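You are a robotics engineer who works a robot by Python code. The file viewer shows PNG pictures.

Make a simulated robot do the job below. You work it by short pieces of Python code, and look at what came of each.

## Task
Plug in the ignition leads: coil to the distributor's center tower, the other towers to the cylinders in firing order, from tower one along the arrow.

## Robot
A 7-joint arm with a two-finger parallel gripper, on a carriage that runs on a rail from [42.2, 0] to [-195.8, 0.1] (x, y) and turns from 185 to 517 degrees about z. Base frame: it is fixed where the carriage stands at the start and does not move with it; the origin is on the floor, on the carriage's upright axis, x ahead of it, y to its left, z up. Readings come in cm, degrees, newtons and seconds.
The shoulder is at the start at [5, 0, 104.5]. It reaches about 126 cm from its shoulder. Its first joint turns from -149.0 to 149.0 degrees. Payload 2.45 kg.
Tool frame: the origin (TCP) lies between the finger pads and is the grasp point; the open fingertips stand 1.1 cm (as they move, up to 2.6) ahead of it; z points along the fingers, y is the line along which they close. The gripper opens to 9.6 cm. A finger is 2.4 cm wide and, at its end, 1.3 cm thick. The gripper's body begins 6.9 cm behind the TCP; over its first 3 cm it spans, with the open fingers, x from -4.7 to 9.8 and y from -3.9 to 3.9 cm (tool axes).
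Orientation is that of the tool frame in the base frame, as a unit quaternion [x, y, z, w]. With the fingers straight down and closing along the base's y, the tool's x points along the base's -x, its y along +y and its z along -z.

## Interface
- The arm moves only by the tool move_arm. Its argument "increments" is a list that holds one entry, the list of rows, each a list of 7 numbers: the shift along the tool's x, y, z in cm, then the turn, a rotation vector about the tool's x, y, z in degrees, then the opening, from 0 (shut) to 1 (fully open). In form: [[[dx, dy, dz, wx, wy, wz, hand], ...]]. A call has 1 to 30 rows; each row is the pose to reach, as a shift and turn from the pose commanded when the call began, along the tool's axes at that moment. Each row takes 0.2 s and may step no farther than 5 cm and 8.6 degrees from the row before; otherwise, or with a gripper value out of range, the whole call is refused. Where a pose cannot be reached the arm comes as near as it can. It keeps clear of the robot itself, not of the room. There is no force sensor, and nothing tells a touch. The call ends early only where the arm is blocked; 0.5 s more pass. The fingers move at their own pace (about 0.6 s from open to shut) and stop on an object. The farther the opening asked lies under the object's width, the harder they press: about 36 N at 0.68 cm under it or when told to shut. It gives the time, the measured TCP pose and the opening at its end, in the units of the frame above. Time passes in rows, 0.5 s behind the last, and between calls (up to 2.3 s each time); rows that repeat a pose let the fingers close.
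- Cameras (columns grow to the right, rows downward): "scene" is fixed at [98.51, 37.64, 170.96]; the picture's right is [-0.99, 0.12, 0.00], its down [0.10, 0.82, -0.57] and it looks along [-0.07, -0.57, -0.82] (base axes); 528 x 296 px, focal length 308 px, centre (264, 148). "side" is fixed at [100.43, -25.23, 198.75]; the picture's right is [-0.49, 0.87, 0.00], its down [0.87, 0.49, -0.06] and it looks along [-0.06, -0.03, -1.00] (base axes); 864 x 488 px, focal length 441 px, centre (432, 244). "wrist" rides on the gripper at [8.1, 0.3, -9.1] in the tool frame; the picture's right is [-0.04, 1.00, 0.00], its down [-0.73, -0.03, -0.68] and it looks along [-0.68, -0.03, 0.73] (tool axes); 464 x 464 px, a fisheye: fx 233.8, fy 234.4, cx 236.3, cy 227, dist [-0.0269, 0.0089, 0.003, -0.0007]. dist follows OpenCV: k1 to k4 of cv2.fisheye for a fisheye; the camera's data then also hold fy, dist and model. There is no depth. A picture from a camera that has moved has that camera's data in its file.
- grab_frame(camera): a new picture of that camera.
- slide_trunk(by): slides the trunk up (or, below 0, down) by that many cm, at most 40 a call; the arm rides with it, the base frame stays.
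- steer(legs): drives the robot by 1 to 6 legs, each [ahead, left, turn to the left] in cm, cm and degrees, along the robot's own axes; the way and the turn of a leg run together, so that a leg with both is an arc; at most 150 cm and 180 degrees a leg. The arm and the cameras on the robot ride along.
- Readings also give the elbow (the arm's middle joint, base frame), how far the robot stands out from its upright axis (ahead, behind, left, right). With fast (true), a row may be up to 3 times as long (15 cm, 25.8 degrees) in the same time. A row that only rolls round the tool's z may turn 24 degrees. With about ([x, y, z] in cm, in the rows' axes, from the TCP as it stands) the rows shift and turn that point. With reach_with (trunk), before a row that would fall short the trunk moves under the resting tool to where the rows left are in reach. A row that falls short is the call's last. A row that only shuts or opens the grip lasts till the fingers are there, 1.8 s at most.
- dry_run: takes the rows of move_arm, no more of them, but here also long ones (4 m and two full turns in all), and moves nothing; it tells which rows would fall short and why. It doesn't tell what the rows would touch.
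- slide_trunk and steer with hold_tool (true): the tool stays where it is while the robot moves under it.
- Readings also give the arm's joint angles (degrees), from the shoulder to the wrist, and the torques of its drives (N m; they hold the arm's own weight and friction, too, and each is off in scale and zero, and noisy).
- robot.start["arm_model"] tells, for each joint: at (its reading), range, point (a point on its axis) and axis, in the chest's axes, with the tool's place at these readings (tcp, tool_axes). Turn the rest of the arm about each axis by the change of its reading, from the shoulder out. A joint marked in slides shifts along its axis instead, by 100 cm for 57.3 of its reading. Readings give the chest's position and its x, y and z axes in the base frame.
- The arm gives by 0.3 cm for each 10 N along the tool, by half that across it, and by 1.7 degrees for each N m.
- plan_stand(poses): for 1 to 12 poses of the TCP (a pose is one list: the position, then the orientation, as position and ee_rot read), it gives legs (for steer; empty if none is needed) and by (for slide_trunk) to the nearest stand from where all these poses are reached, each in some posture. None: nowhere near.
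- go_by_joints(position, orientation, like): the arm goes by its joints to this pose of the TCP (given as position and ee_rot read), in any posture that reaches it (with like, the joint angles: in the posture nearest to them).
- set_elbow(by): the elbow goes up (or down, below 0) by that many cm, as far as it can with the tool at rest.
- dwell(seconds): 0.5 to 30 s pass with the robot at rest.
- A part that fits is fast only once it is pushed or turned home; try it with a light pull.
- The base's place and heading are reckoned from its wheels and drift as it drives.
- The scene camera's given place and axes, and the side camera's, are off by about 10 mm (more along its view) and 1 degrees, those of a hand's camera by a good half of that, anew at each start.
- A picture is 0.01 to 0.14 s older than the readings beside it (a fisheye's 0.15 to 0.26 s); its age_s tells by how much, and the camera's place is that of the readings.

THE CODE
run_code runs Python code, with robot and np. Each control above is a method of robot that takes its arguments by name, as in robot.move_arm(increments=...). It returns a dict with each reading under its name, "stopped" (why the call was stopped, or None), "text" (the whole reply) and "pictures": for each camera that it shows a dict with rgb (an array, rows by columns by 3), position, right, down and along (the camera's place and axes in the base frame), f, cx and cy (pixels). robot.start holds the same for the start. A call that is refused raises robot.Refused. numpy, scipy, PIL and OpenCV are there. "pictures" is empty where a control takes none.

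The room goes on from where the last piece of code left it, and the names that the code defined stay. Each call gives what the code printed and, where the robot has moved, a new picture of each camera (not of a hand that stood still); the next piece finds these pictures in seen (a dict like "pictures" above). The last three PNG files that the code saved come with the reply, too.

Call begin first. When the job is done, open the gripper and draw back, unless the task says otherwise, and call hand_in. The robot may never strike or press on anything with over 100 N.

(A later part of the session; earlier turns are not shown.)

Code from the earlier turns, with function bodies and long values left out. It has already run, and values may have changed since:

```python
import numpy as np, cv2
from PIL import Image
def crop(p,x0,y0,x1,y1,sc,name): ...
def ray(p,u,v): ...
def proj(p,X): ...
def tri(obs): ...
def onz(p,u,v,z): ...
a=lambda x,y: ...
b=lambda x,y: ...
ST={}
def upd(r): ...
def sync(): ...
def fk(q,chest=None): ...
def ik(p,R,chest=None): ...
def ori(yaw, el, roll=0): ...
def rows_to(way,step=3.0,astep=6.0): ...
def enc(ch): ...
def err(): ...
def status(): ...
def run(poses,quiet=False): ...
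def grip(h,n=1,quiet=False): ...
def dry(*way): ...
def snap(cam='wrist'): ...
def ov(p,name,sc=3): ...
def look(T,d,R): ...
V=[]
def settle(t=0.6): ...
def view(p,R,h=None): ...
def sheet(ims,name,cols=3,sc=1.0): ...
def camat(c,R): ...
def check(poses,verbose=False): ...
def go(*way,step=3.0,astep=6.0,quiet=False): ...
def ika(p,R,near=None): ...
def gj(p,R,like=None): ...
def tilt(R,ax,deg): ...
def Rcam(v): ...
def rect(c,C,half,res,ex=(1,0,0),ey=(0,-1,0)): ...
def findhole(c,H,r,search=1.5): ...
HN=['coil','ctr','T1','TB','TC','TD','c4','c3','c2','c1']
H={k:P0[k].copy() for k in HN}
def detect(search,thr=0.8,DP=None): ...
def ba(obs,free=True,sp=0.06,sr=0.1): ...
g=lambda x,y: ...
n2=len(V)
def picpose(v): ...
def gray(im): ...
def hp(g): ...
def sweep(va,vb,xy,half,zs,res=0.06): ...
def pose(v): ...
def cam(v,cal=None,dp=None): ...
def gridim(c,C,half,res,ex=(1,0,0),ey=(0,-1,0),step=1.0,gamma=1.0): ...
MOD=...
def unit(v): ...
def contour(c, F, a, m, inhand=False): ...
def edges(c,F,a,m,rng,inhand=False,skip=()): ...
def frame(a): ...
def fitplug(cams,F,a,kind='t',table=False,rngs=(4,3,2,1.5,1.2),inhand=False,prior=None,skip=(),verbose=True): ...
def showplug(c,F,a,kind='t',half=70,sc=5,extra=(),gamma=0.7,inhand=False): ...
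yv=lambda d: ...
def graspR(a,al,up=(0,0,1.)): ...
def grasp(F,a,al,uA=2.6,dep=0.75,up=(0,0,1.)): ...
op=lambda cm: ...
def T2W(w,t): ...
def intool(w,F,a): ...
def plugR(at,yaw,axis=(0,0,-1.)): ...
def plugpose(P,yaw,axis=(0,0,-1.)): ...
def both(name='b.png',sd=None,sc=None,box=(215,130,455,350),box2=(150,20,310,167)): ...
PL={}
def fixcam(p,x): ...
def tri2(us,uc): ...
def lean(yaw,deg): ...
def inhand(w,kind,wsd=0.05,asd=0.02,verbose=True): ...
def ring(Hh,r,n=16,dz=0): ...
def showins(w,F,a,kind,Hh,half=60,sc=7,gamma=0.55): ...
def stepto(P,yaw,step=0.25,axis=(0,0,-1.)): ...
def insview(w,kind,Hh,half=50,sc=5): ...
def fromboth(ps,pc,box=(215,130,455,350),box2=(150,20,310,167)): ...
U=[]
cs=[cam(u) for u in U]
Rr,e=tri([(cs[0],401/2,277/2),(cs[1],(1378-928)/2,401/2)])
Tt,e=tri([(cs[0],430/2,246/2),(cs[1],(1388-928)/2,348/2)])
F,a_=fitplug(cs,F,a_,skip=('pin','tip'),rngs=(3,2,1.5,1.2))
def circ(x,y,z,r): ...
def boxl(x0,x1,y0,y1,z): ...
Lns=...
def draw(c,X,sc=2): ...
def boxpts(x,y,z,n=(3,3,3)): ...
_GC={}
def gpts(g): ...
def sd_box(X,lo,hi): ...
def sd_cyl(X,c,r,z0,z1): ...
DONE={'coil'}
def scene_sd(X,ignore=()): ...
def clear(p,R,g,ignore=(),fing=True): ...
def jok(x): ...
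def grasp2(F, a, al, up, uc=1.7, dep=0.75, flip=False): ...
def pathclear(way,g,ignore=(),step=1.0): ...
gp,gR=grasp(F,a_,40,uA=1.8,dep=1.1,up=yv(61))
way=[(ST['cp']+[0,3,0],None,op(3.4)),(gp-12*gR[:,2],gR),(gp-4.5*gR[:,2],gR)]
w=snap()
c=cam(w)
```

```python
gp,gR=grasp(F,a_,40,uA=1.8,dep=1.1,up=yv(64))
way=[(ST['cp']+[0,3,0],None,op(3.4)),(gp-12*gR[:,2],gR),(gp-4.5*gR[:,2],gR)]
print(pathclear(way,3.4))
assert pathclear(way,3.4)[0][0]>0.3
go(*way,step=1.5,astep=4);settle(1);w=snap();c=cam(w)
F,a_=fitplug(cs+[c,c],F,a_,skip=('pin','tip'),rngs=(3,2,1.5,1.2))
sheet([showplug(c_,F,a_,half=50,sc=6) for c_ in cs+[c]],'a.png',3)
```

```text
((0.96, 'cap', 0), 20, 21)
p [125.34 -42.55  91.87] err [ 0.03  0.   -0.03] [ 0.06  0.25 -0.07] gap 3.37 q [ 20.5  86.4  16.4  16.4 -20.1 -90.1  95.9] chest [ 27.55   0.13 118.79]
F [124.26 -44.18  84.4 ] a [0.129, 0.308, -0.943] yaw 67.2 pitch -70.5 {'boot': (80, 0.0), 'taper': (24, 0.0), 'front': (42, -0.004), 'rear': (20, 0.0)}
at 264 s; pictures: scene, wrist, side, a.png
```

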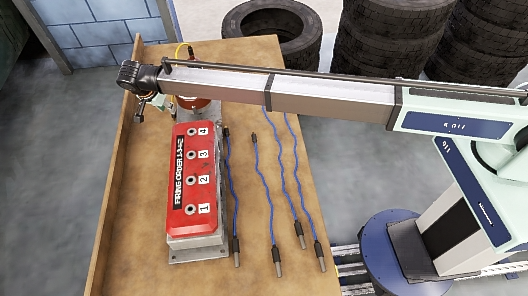

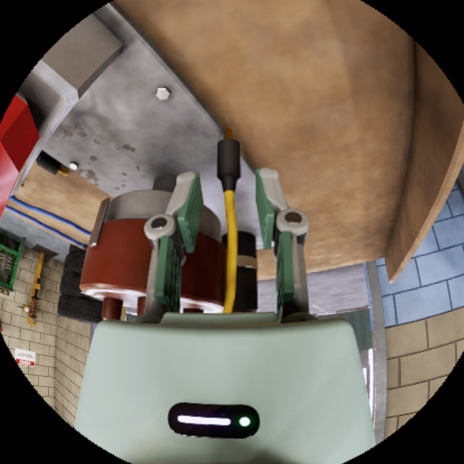

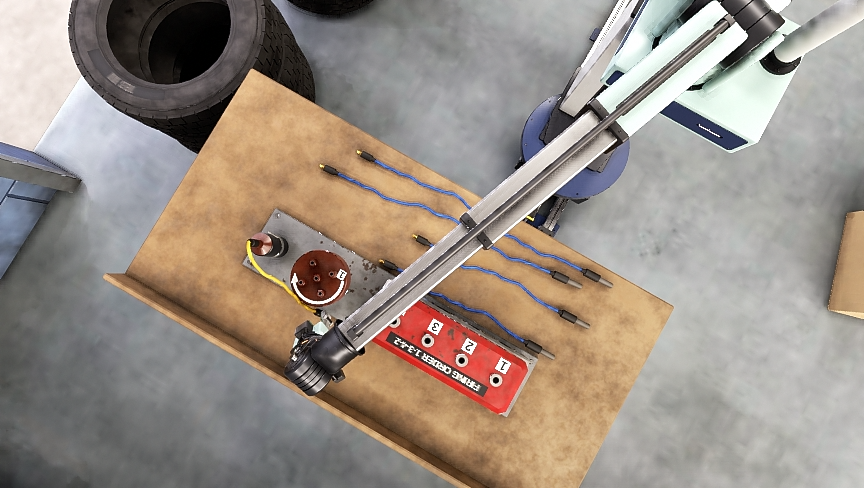

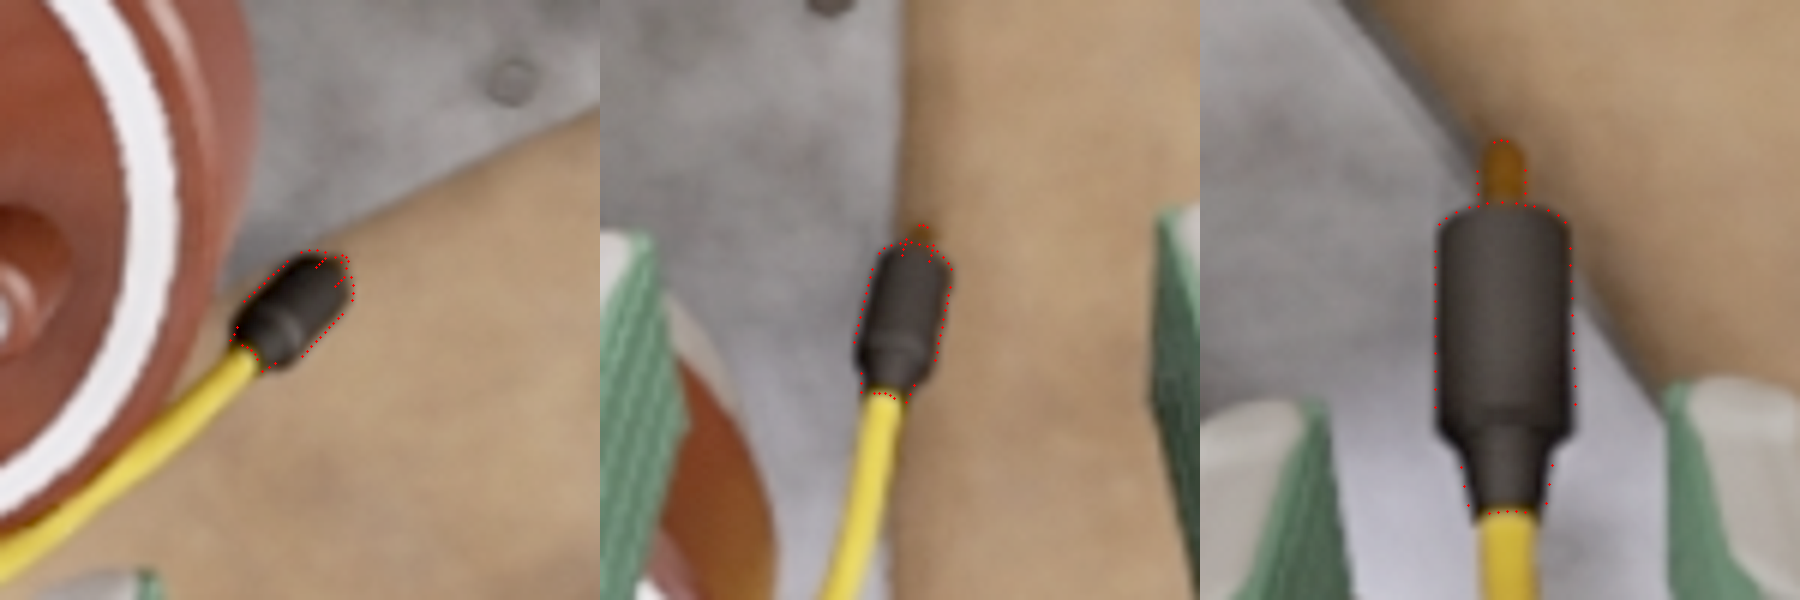

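```python
gp,gR=grasp(F,a_,40,uA=1.8,dep=1.1,up=yv(64))
go((gp-2*gR[:,2],gR,op(2.9)),(gp,gR),step=0.8,quiet=True);settle(1);w0=snap();c0=cam(w0)
F1,a1=fitplug(cs+[c,c0,c0],F,a_,skip=('pin',),rngs=(2,1.5,1.2))
Ft,at=intool(w0,F1,a1);print(Ft,at)
grip(op(2.1),2,quiet=True);grip(op(1.3),2,quiet=True);grip(0,2);settle(0.5);G0=snap()
F,a_=inhand(G0,'t')
sheet([showplug(c0,F1,a1,half=60,sc=6),showplug(cam(G0),F,a_,half=60,sc=6)],'a.png',2)
```

```text
F [124.27 -44.18  84.53] a [0.132, 0.307, -0.942] yaw 66.7 pitch -70.5 {'boot': (100, -0.006), 'taper': (30, 0.003), 'front': (50, 0.012), 'rear': (25, 0.006), 'tip': (15, 0.0)}
[ 0.71 -0.    3.14] [0.65 0.   0.76]
p [124.5  -43.84  87.7 ] err [ 0.01  0.01 -0.05] [-0.19  0.11 -0.12] gap 1.76 q [ 21.2  84.   16.4  16.4 -20.6 -87.2  96.2] chest [ 27.54   0.13 118.79]
F [124.24 -44.2   84.5 ] a [0.132, 0.318, -0.939] yaw 67.4 pitch -69.9 {'boot': (20, -0.012), 'taper': (6, 0.0), 'front': (10, 0.003), 'rear': (5, 0.0), 'tip': (3, 0.0)}
in tool [ 0.69 -0.02  3.18] [0.654, -0.002, 0.757] was [ 0.71 -0.    3.14] [0.646, 0.003, 0.764]
at 270 s; pictures: scene, wrist, side, a.png
```

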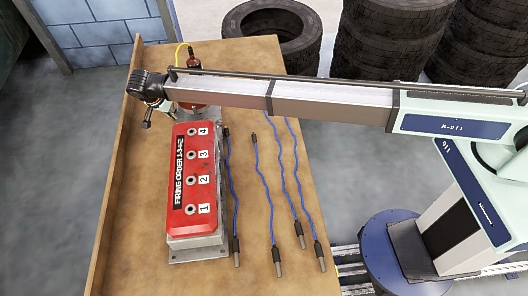

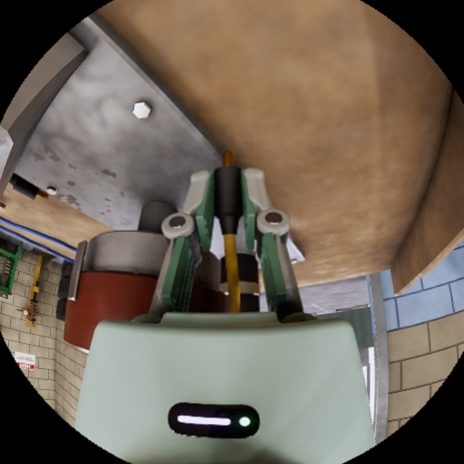

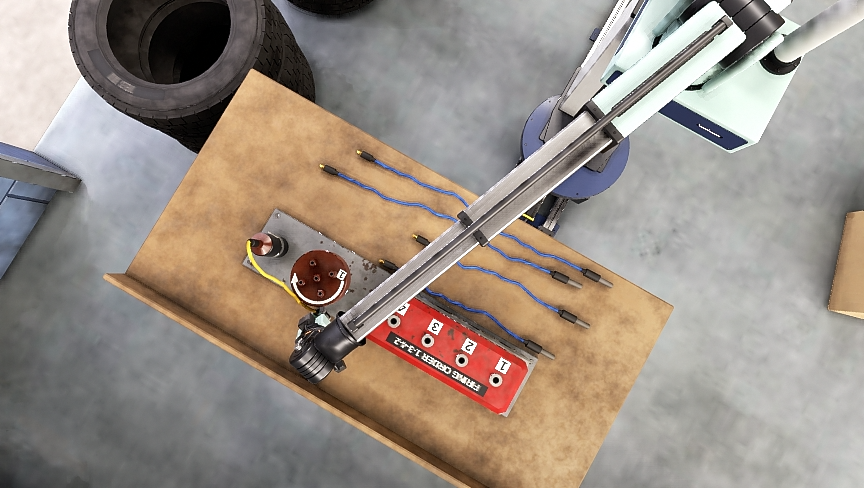

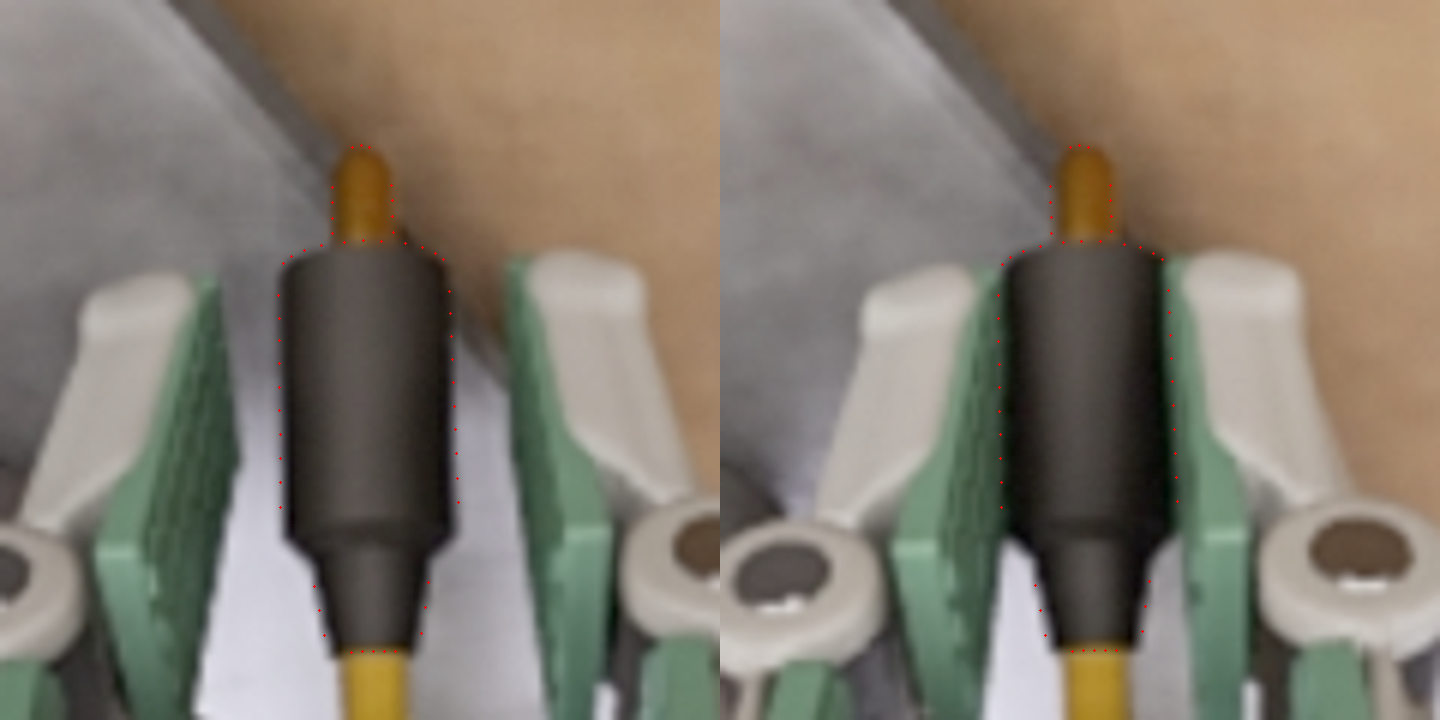

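```python
Ft=np.array([0.70,-0.01,3.16]);at=unit([0.65,0,0.76])
Hh=H['ctr'].copy();YW=-90
way=[(ST['cp']+[0.3,0.3,6],None),plugpose([124.6,-43.6,99],-112,unit([0.06,0.15,-1])),plugpose([122,-44.5,103],-100),plugpose(Hh+[0,0,4.5],YW),plugpose(Hh+[0,0,2.3],YW)]
print(pathclear(way,1.8));assert pathclear(way,1.8)[0][0]>0.5
go(*way,step=1.2,astep=3);settle(1.5);w=snap()
F,a_=inhand(w,'t');print('tip',F+1.5*a_-Hh)
sheet([showins(w,F,a_,'t',Hh,half=75,sc=6)],'a.png',1)
```

```text
((0.35, 'cap', 0), 2, 32)
Traceback (most recent call last):
  File "code40", line 5, in <module>
    print(pathclear(way,1.8));assert pathclear(way,1.8)[0][0]>0.5
                                     ^^^^^^^^^^^^^^^^^^^^^^^^^^^^
AssertionError
at 270 s; pictures: none, as the robot has not moved
```

```python
way=[(ST['cp']+[0.7,1.2,1.5],None),(ST['cp']+[0.8,1.6,9],None),plugpose([124.6,-42.4,99.5],-108,unit([0.06,0.15,-1])),plugpose([122,-44.5,103],-100),plugpose(Hh+[0,0,4.5],YW),plugpose(Hh+[0,0,2.3],YW)]
print(pathclear(way,1.8));assert pathclear(way,1.8)[0][0]>0.5
go(*way,step=1.2,astep=3);settle(1.5);w=snap()
F,a_=inhand(w,'t');print('tip',F+1.5*a_-Hh)
sheet([showins(w,F,a_,'t',Hh,half=75,sc=6)],'a.png',1)
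```

```text
((1.13, 'cap', 0), 0, 33)
p [115.2  -45.59 103.17] err [-0.04 -0.06  0.  ] [-0.17  0.1  -0.21] gap 1.76 q [ 20.8  90.6  12.1  12.2 -38.8 -77.2  73.7] chest [ 27.54   0.14 118.79]
F [115.22 -47.06 100.26] a [0.001, -0.01, -1.0] yaw -84.3 pitch -89.5 {'boot': (20, -0.018), 'taper': (6, 0.0), 'front': (8, 0.006), 'rear': (5, 0.0), 'tip': (3, 0.007)}
in tool [0.67 0.   3.18] [0.644, 0.001, 0.765] was [ 0.7  -0.01  3.16] [0.65, 0.0, 0.76]
tip [-0.   -0.02  0.75]
at 278 s; pictures: scene, wrist, side, a.png
```

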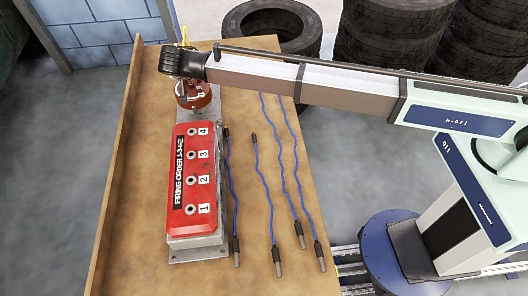

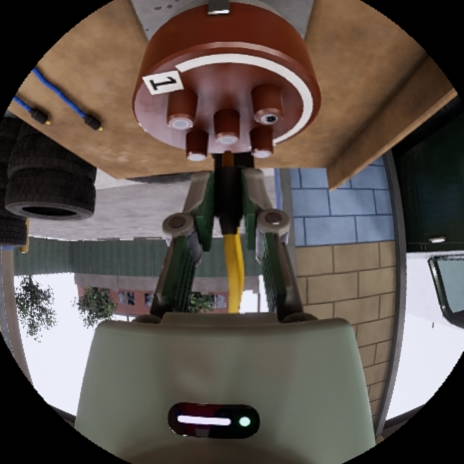

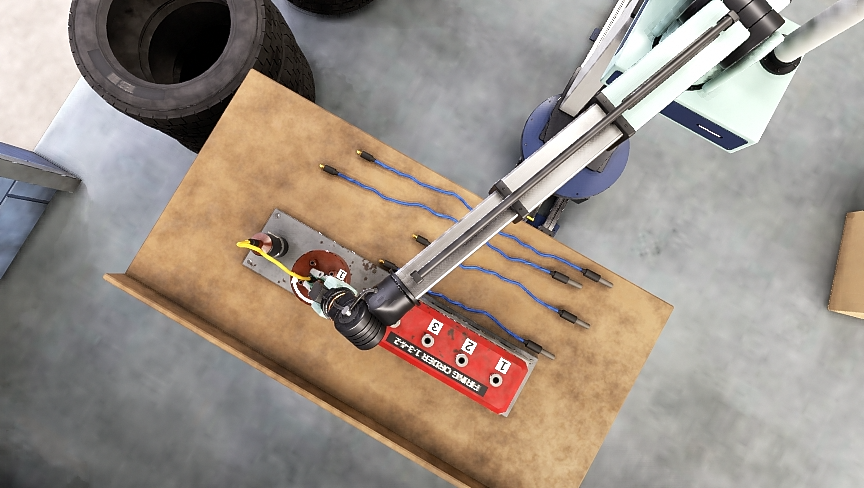

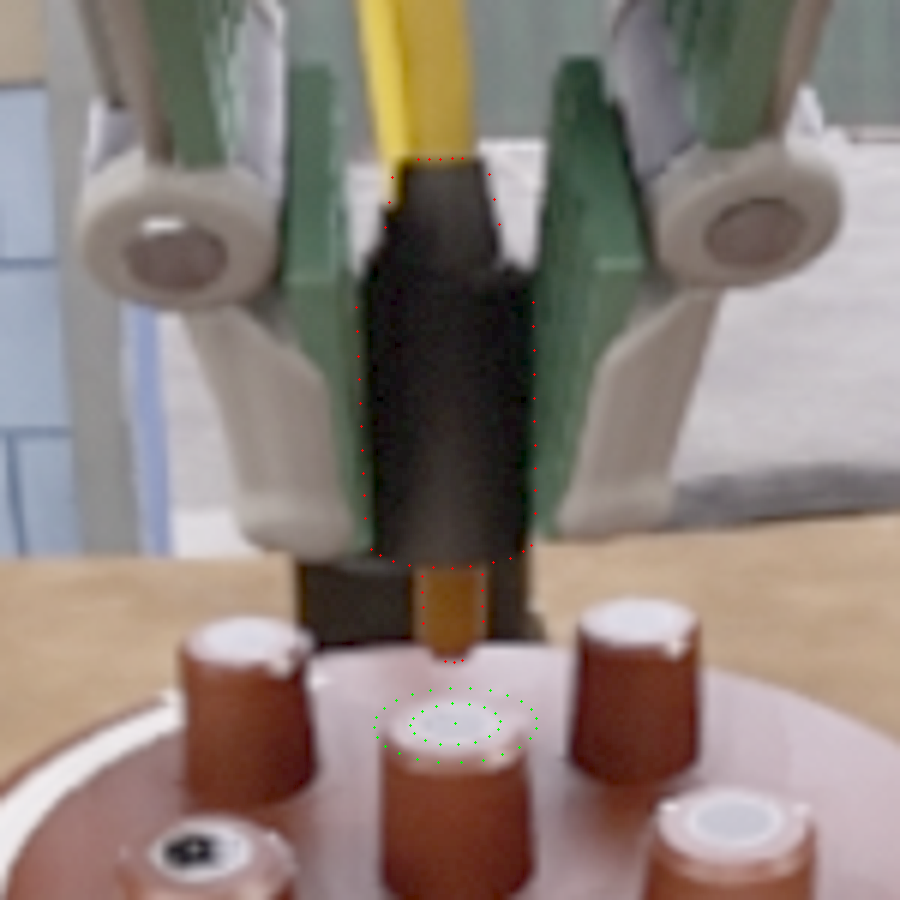

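```python
Ft=np.array([0.685,0,3.17]);at=unit([0.647,0,0.762])
def jac(q,pt_tool):
    p0,R0=fk(q);x0=p0+R0@pt_tool;J=[]
    for i in range(7):
        q2=np.array(q,float);q2[i]+=0.01;p,R=fk(q2);J.append((p+R@pt_tool-x0)/100/np.radians(0.01))
    return np.array(J)
def force():
    dt=np.array(ST['r']['joint torques'])-ST['tq0'];J=jac(ST['q'],Ft);W=np.array([1/.6,1/.7,1/1.2,1/1.2,1/.25,1/.25,1/.2])
    return -np.linalg.lstsq(J*W[:,None],dt*W,rcond=None)[0]
def zero(): ST['tq0']=np.array(ST['r']['joint torques'])
def stepto(P,yaw,step=0.25,axis=(0,0,-1.)):
    r=go(plugpose(P,yaw,axis),step=step,quiet=True);settle(0.5);w=snap();w['contact']=True;w['pose']=pose(w)
    Fm=T2W(w,Ft);w['f']=force();w['F']=Fm
    print('cmd',np.round(P,2),'F-cmd',Fm-P,'force on tool',w['f'].round(1),'rot',err()[1],'gap',ST['gap']);return w
def descend(Hh,yaw,dzs,kind='t',off=(0,0,0),fmax=22,step=0.25,half=50,sc=4.5):
    ims=[]
    for dz in dzs:
        w=stepto(Hh+np.array(off)+[0,0,dz],yaw,step);ims.append(insview(w,kind,Hh,half,sc))
        if np.linalg.norm(w['f'])>fmax: print('force limit');break
    sheet(ims,'a.png',4);return w
go(plugpose(Hh+[0,0,1.8],YW),step=0.3,quiet=True);settle();zero()
w=descend(Hh,YW,(1.3,0.9,0.5,0.2),fmax=14)
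```

```text
cmd [115.23 -47.05  99.31] F-cmd [-0.03  0.08 -0.07] force on tool [ 0.  -0.3  0.1] rot [ 0.13  0.04 -0.36] gap 1.76
Traceback (most recent call last):
  File "code30", line 7, in insview
    c=cam(w);p,R=w['pose'];return showins(w,p+R@Ft,R@at,kind,Hh,half,sc)
                                  ~~~~~~~^^^^^^^^^^^^^^^^^^^^^^^^^^^^^^^
  File "code29", line 16, in showins
    im=showplug(cam(w),F,a,kind,half=half,sc=sc,extra=ring(Hh,r*0.55)+ring(Hh,r,24,-0.0)+[Hh],gamma=gamma)
  File "code19", line 77, in showplug
    u0=proj(c,F-1.0*a);x0,y0=int(u0[0]-half),int(u0[1]-half)
  File "code2", line 21, in proj
    return np.stack([p['cx']+p['f']*td*x/np.maximum(r,1e-9),p['cy']+p['fy']*td*y/np.maximum(r,1e-9)],-1)
           ~~~~~~~~^^^^^^^^^^^^^^^^^^^^^^^^^^^^^^^^^^^^^^^^^^^^^^^^^^^^^^^^^^^^^^^^^^^^^^^^^^^^^^^^^^^^^
ValueError: all input arrays must have the same shape
at 280 s; pictures: scene, wrist, side
```

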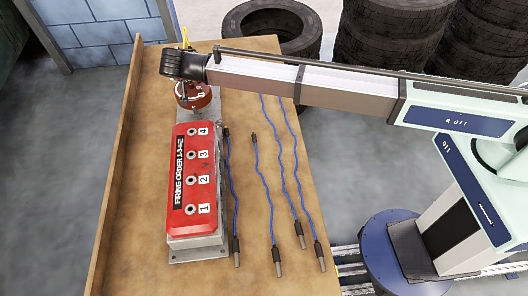

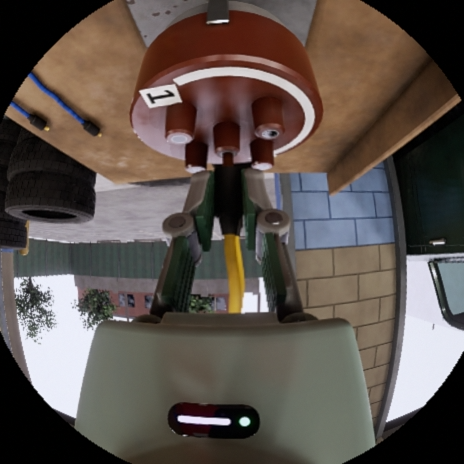

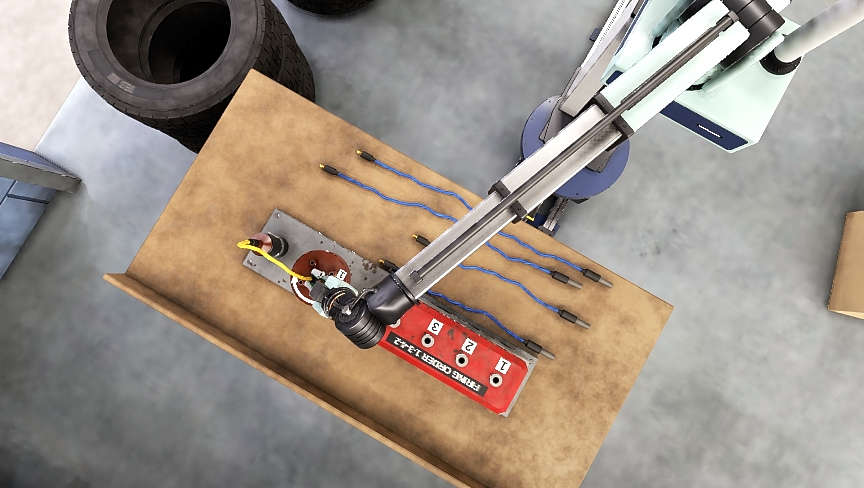

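```python
def stepto(P,yaw,step=0.25,axis=(0,0,-1.)):
    r=go(plugpose(P,yaw,axis),step=step,quiet=True);settle(0.5);w=snap();w['contact']=True;w['pose']=pose(w)
    Fm=T2W(w,Ft);w['frc']=force();w['F']=Fm
    print('cmd',np.round(P,2),'F-cmd',Fm-P,'force on tool',w['frc'].round(1),'rot',err()[1],'gap',ST['gap']);return w
def descend(Hh,yaw,dzs,kind='t',off=(0,0,0),fmax=22,step=0.25,half=50,sc=4.5):
    ims=[]
    for dz in dzs:
        w=stepto(Hh+np.array(off)+[0,0,dz],yaw,step);ims.append(insview(w,kind,Hh,half,sc))
        if np.linalg.norm(w['frc'])>fmax: print('force limit');break
    sheet(ims,'a.png',4);return w
w=descend(Hh,YW,(0.9,0.5,0.2,-0.1),fmax=16)
```

```text
cmd [115.23 -47.05  98.91] F-cmd [-0.   -0.02  0.16] force on tool [-0.  -2.1  2.2] rot [-0.1  -0.13 -0.12] gap 1.76
cmd [115.23 -47.05  98.51] F-cmd [-0.07 -0.05  0.17] force on tool [ 0.5 -2.7  3.8] rot [-0.1  -0.13 -0.12] gap 1.76
cmd [115.23 -47.05  98.21] F-cmd [-0.08  0.06  0.37] force on tool [ 1.  -2.5  7.6] rot [-0.3  -0.13 -0.12] gap 1.76
cmd [115.23 -47.05  97.91] F-cmd [-0.1   0.05  0.47] force on tool [ 1.3 -3.2 10.5] rot [-0.46 -0.19 -0.28] gap 1.76
at 285 s; pictures: scene, wrist, side, a.png
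```

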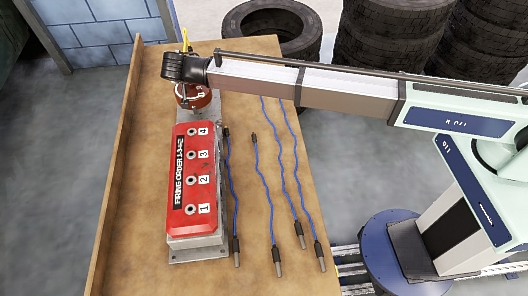

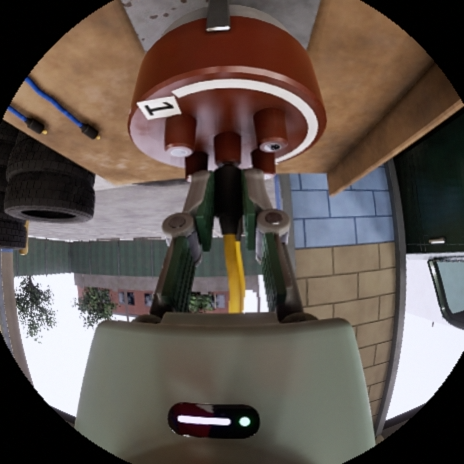

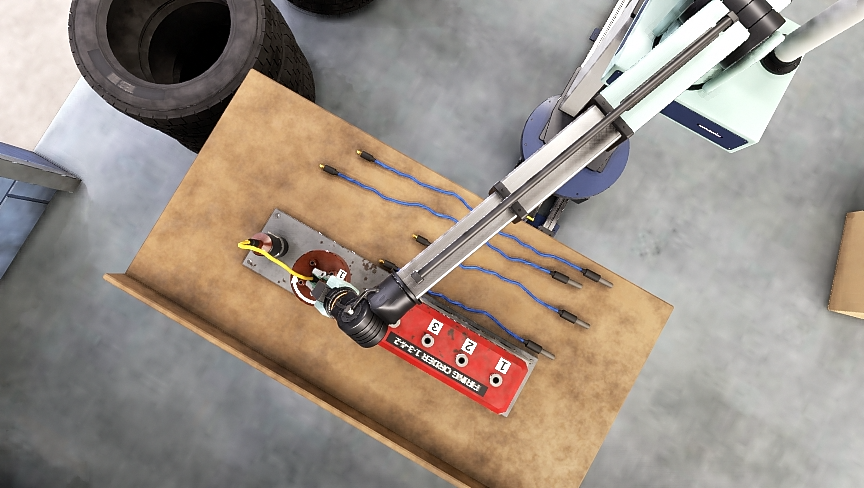

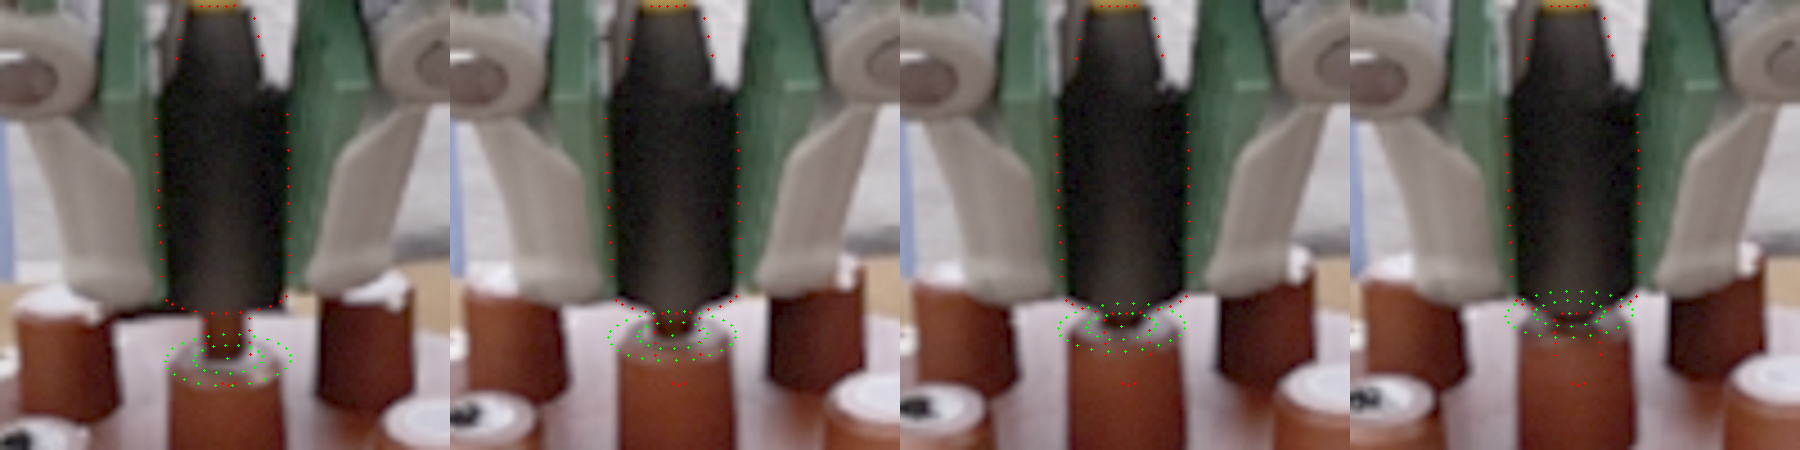

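```python
w=descend(Hh,YW,(-0.35,-0.6,-0.85),fmax=24,step=0.15)
import shutil;shutil.copy('a.png','b.png')
w=descend(Hh,YW,(-0.1,0.3),step=0.2)
```

```text
cmd [115.23 -47.05  97.66] F-cmd [-0.    0.06  0.38] force on tool [ 1.5 -3.6  7.5] rot [-0.3  -0.13 -0.12] gap 1.76
cmd [115.23 -47.05  97.41] F-cmd [-0.03  0.08  0.61] force on tool [ 1.8 -3.8 11.8] rot [-0.38 -0.21 -0.1 ] gap 1.76
cmd [115.23 -47.05  97.16] F-cmd [-0.01  0.09  0.81] force on tool [ 2.2 -4.3 15.4] rot [-0.71 -0.18 -0.02] gap 1.76
cmd [115.23 -47.05  97.91] F-cmd [-0.04  0.05  0.06] force on tool [ 1.  -2.9  3.2] rot [-0.02 -0.06 -0.15] gap 1.76
cmd [115.23 -47.05  98.31] F-cmd [ 0.    0.09 -0.35] force on tool [-1.   0.8 -8.2] rot [ 0.46  0.12 -0.13] gap 1.76
at 291 s; pictures: scene, wrist, side, b.png, a.png
```

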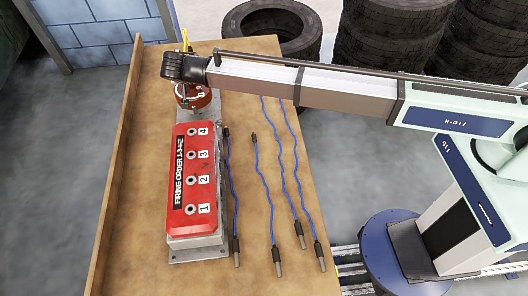

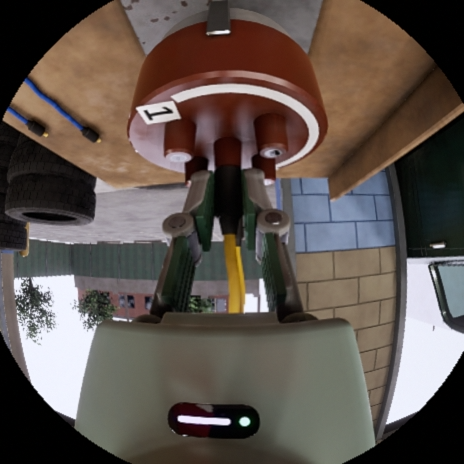

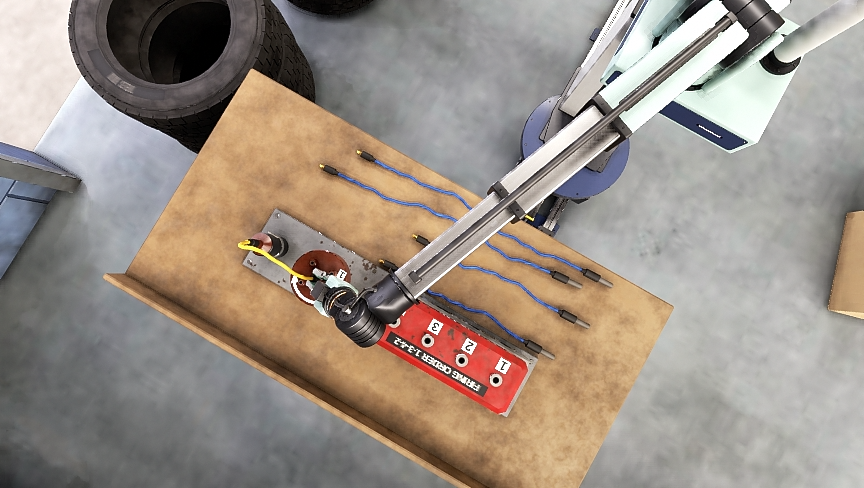

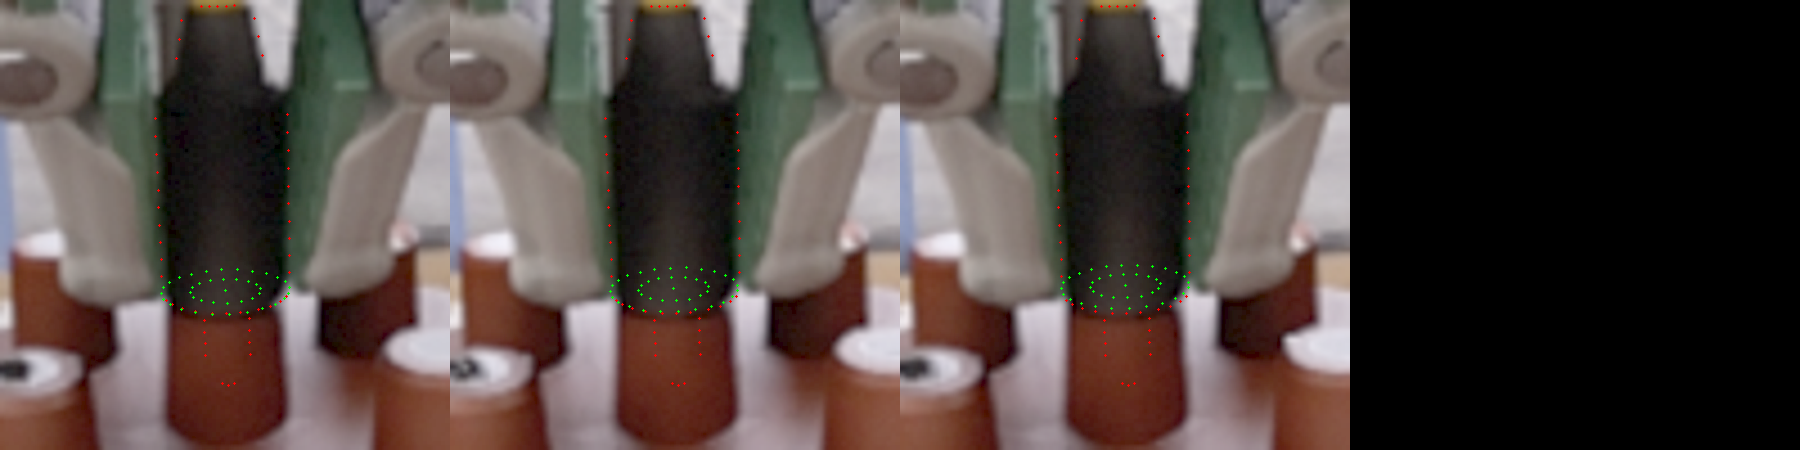

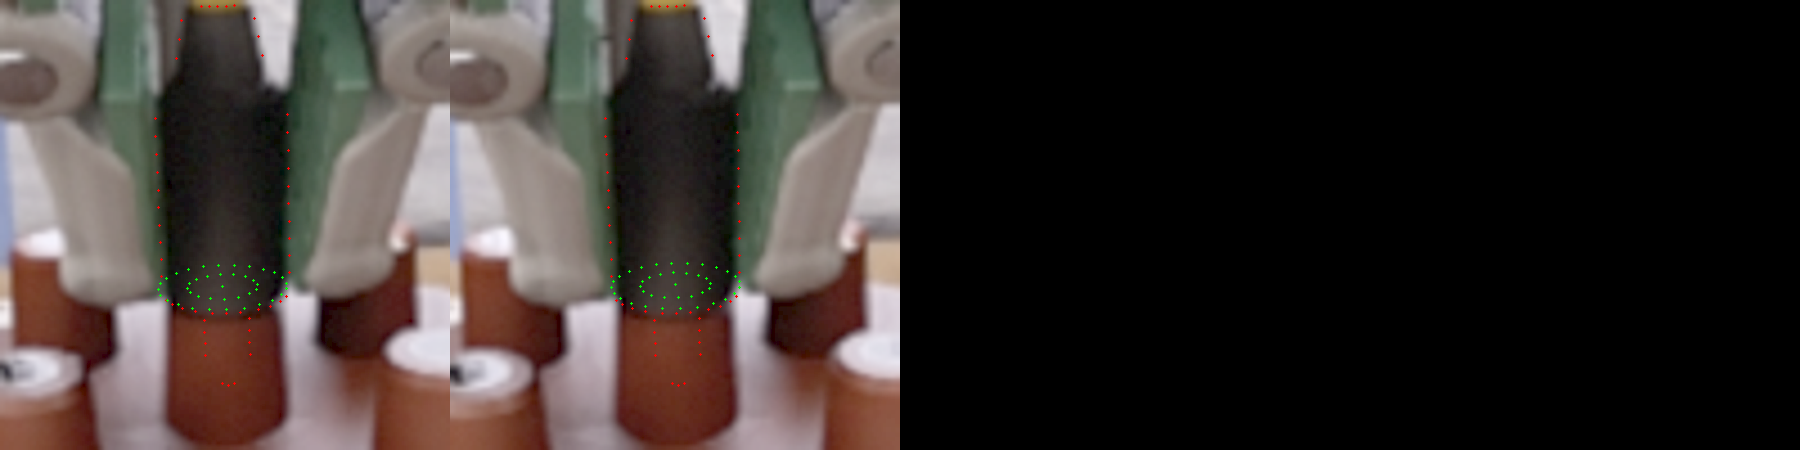

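```python
def release(Hh,yaw,g=2.8,back=6):
    go(plugpose(Hh+[0,0,-0.05],yaw),quiet=True);grip(op(g),3,quiet=True)
    go((ST['cp']-back*ST['cR'][:,2],None),step=1,quiet=True);settle(1);return snap()
w=release(Hh,YW);DONE.add('ctr')
crop(w['rgb'][::-1,::-1],100,130,370,464,2.5,'a.png')
go(([112,-30,115],None),([100,-15,118],ori(-45,70)),([85,5,118],ori(0,90)))
both('b.png')
```

```text
p [ 84.94   4.95 118.1 ] err [-0.06 -0.05  0.1 ] [-0.11 -0.34 -0.  ] gap 2.83 q [  -5.5  111.9    3.     3.    -0.2 -111.6    5.4] chest [ 27.62  -0.04 118.7 ]
at 301 s; pictures: scene, wrist, side, a.png, b.png
```

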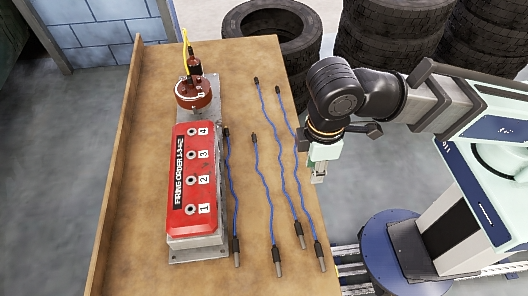

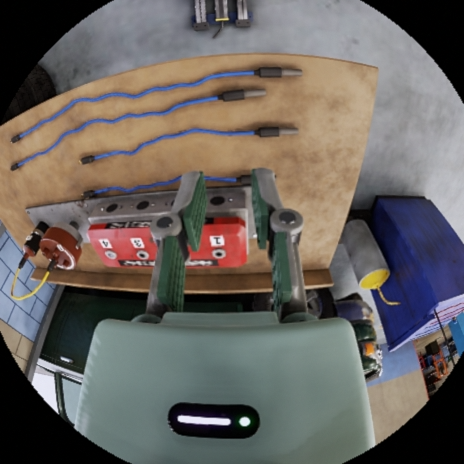

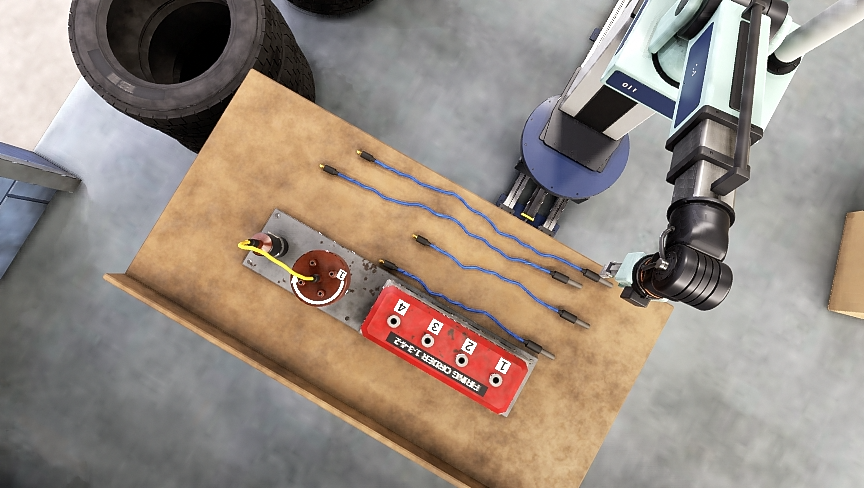

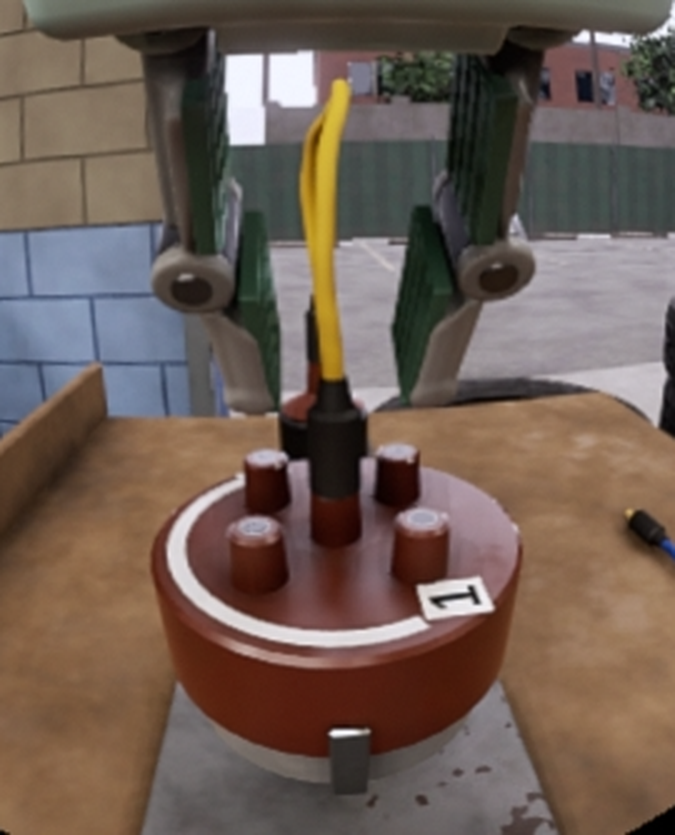

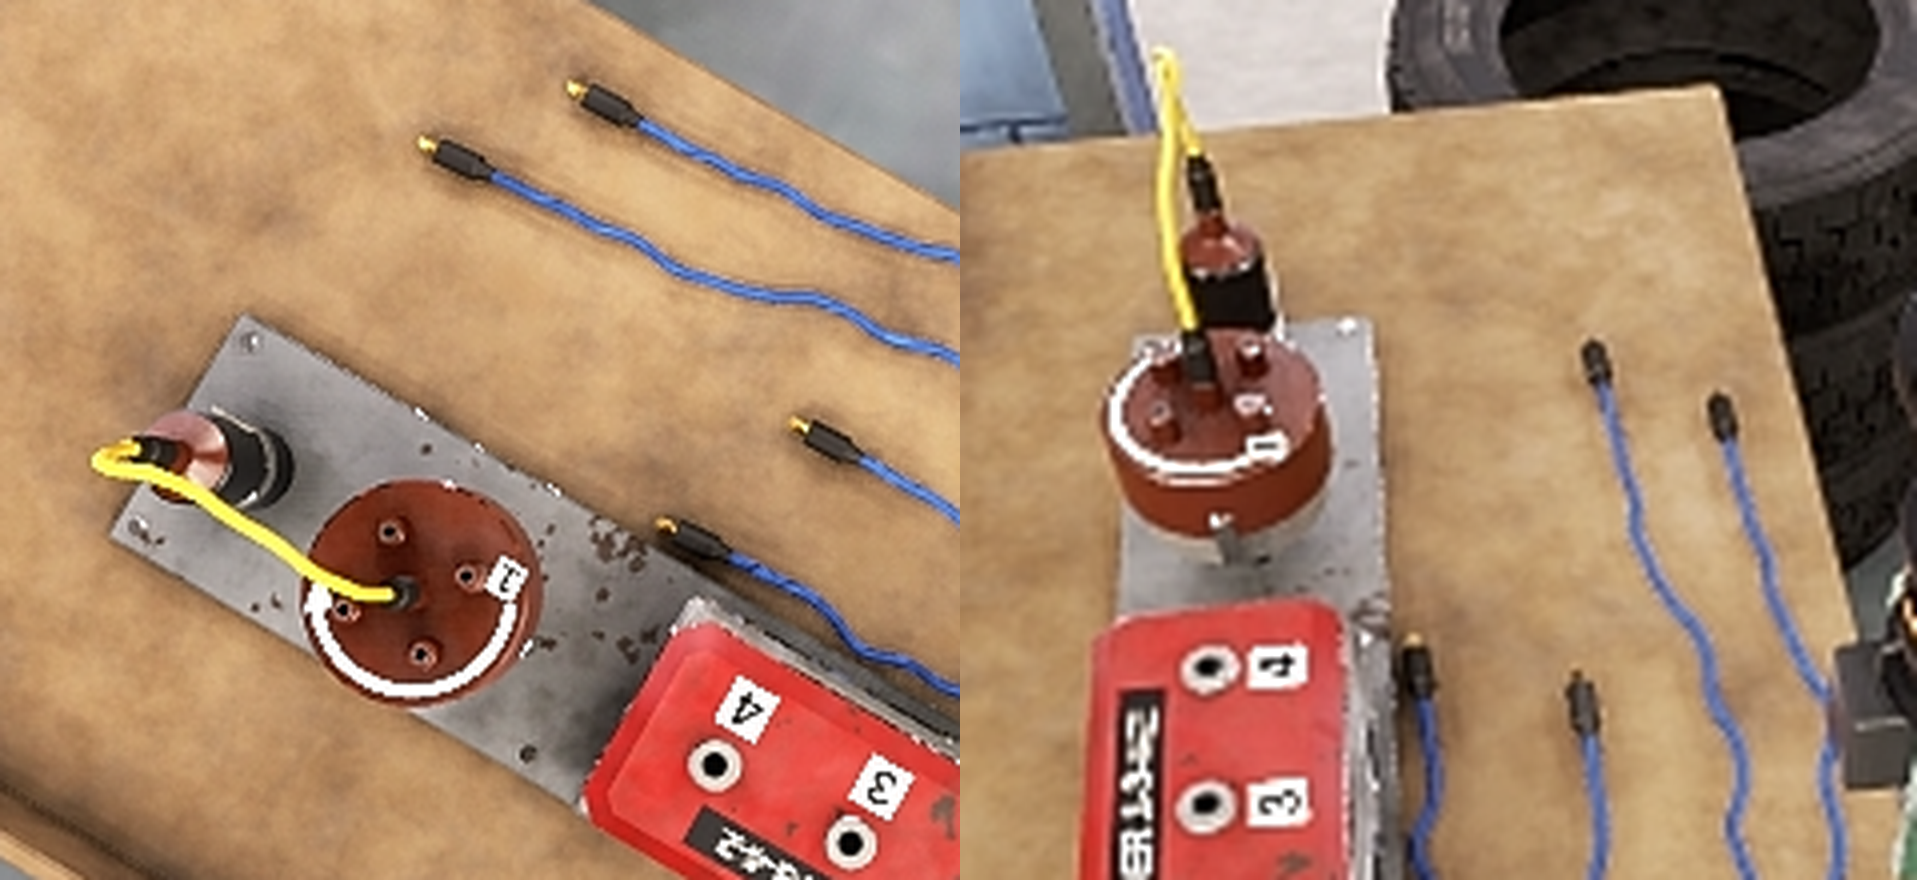

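```python
def nominal(al,uA,dep):
    a=np.array([1.,0,0]);p,R=grasp(np.zeros(3),a,al,uA,dep);return R.T@(-p),R.T@a
Ft,at=nominal(60,2.4,0.75)
for yw in(-115,-120,-125,-130,-135,-140):
    p,R=plugpose(H['TC'],yw);print(yw,clear(p,R,1.8,('TC',)),clear(p,R,2.4,('TC',)),ika(p,R,np.array([-50,-90,90])))
def hover(F,a,kind,al,uA,g=3.2,dz=3.5,via=()):
    gp,gR=grasp(F,a,al,uA,MOD[kind]['R']-0.15)
    way=list(via)+[(gp+[0,0,dz],gR,op(g))];pc=pathclear(way,g);print(pc);assert pc[0][0]>0.3
    go(*way);settle();w=snap();c=cam(w)
    F,a=fitplug([c],F,a,kind,table=True,skip=('pin',));sheet([showplug(c,F,a,kind,half=90,sc=5)],'a.png',1);return F,a
F,a_=PL['L2a']
F,a_=hover(F,a_,'t',60,2.4,via=[([92,-20,106],ori(45,100)),([95,-30,96],ori(92,120))])
```

```text
-115 (-0.09, 'ctrP', 0) (-0.32, 'ctrP', 0) [ 18.07  85.84  30.43 -59.51 -93.89  97.07]
-120 (0.05, 'ctrP', 0) (-0.18, 'ctrP', 0) [ 18.24  85.91  31.45 -58.91 -98.07  99.49]
-125 (0.19, 'ctrP', 0) (-0.11, 'ctrP', 0) [  18.49   85.98   32.46  -58.14 -102.14  101.94]
-130 (0.28, 'ctrP', 0) (-0.0, 'ctrP', 0) [  18.82   86.05   33.45  -57.2  -106.12  104.45]
-135 (0.35, 'ctrP', 0) (0.06, 'ctrP', 0) [  19.21   86.11   34.4   -56.08 -109.99  107.06]
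-140 (0.41, 'ctrP', 0) (0.13, 'ctrP', 0) [  19.67   86.17   35.32  -54.76 -113.75  109.77]
((3.67, 'table', 0), 51, 52)
p [ 95.03 -30.1   88.41] err [-0.02  0.03 -0.09] [0.08 0.16 0.13] gap 3.23 q [  17.4   80.     5.7    5.7  -29.7  -71.8 -102.1] chest [ 27.61  -0.03 118.7 ]
F [ 95.18 -32.73  82.89] a [0.033, -0.999, 0.0] yaw -88.1 pitch 0.0 {'boot': (20, -0.008), 'taper': (6, 0.004), 'front': (11, 0.007), 'rear': (5, -0.008), 'tip': (3, -0.031)}
at 306 s; pictures: scene, wrist, side, a.png
```

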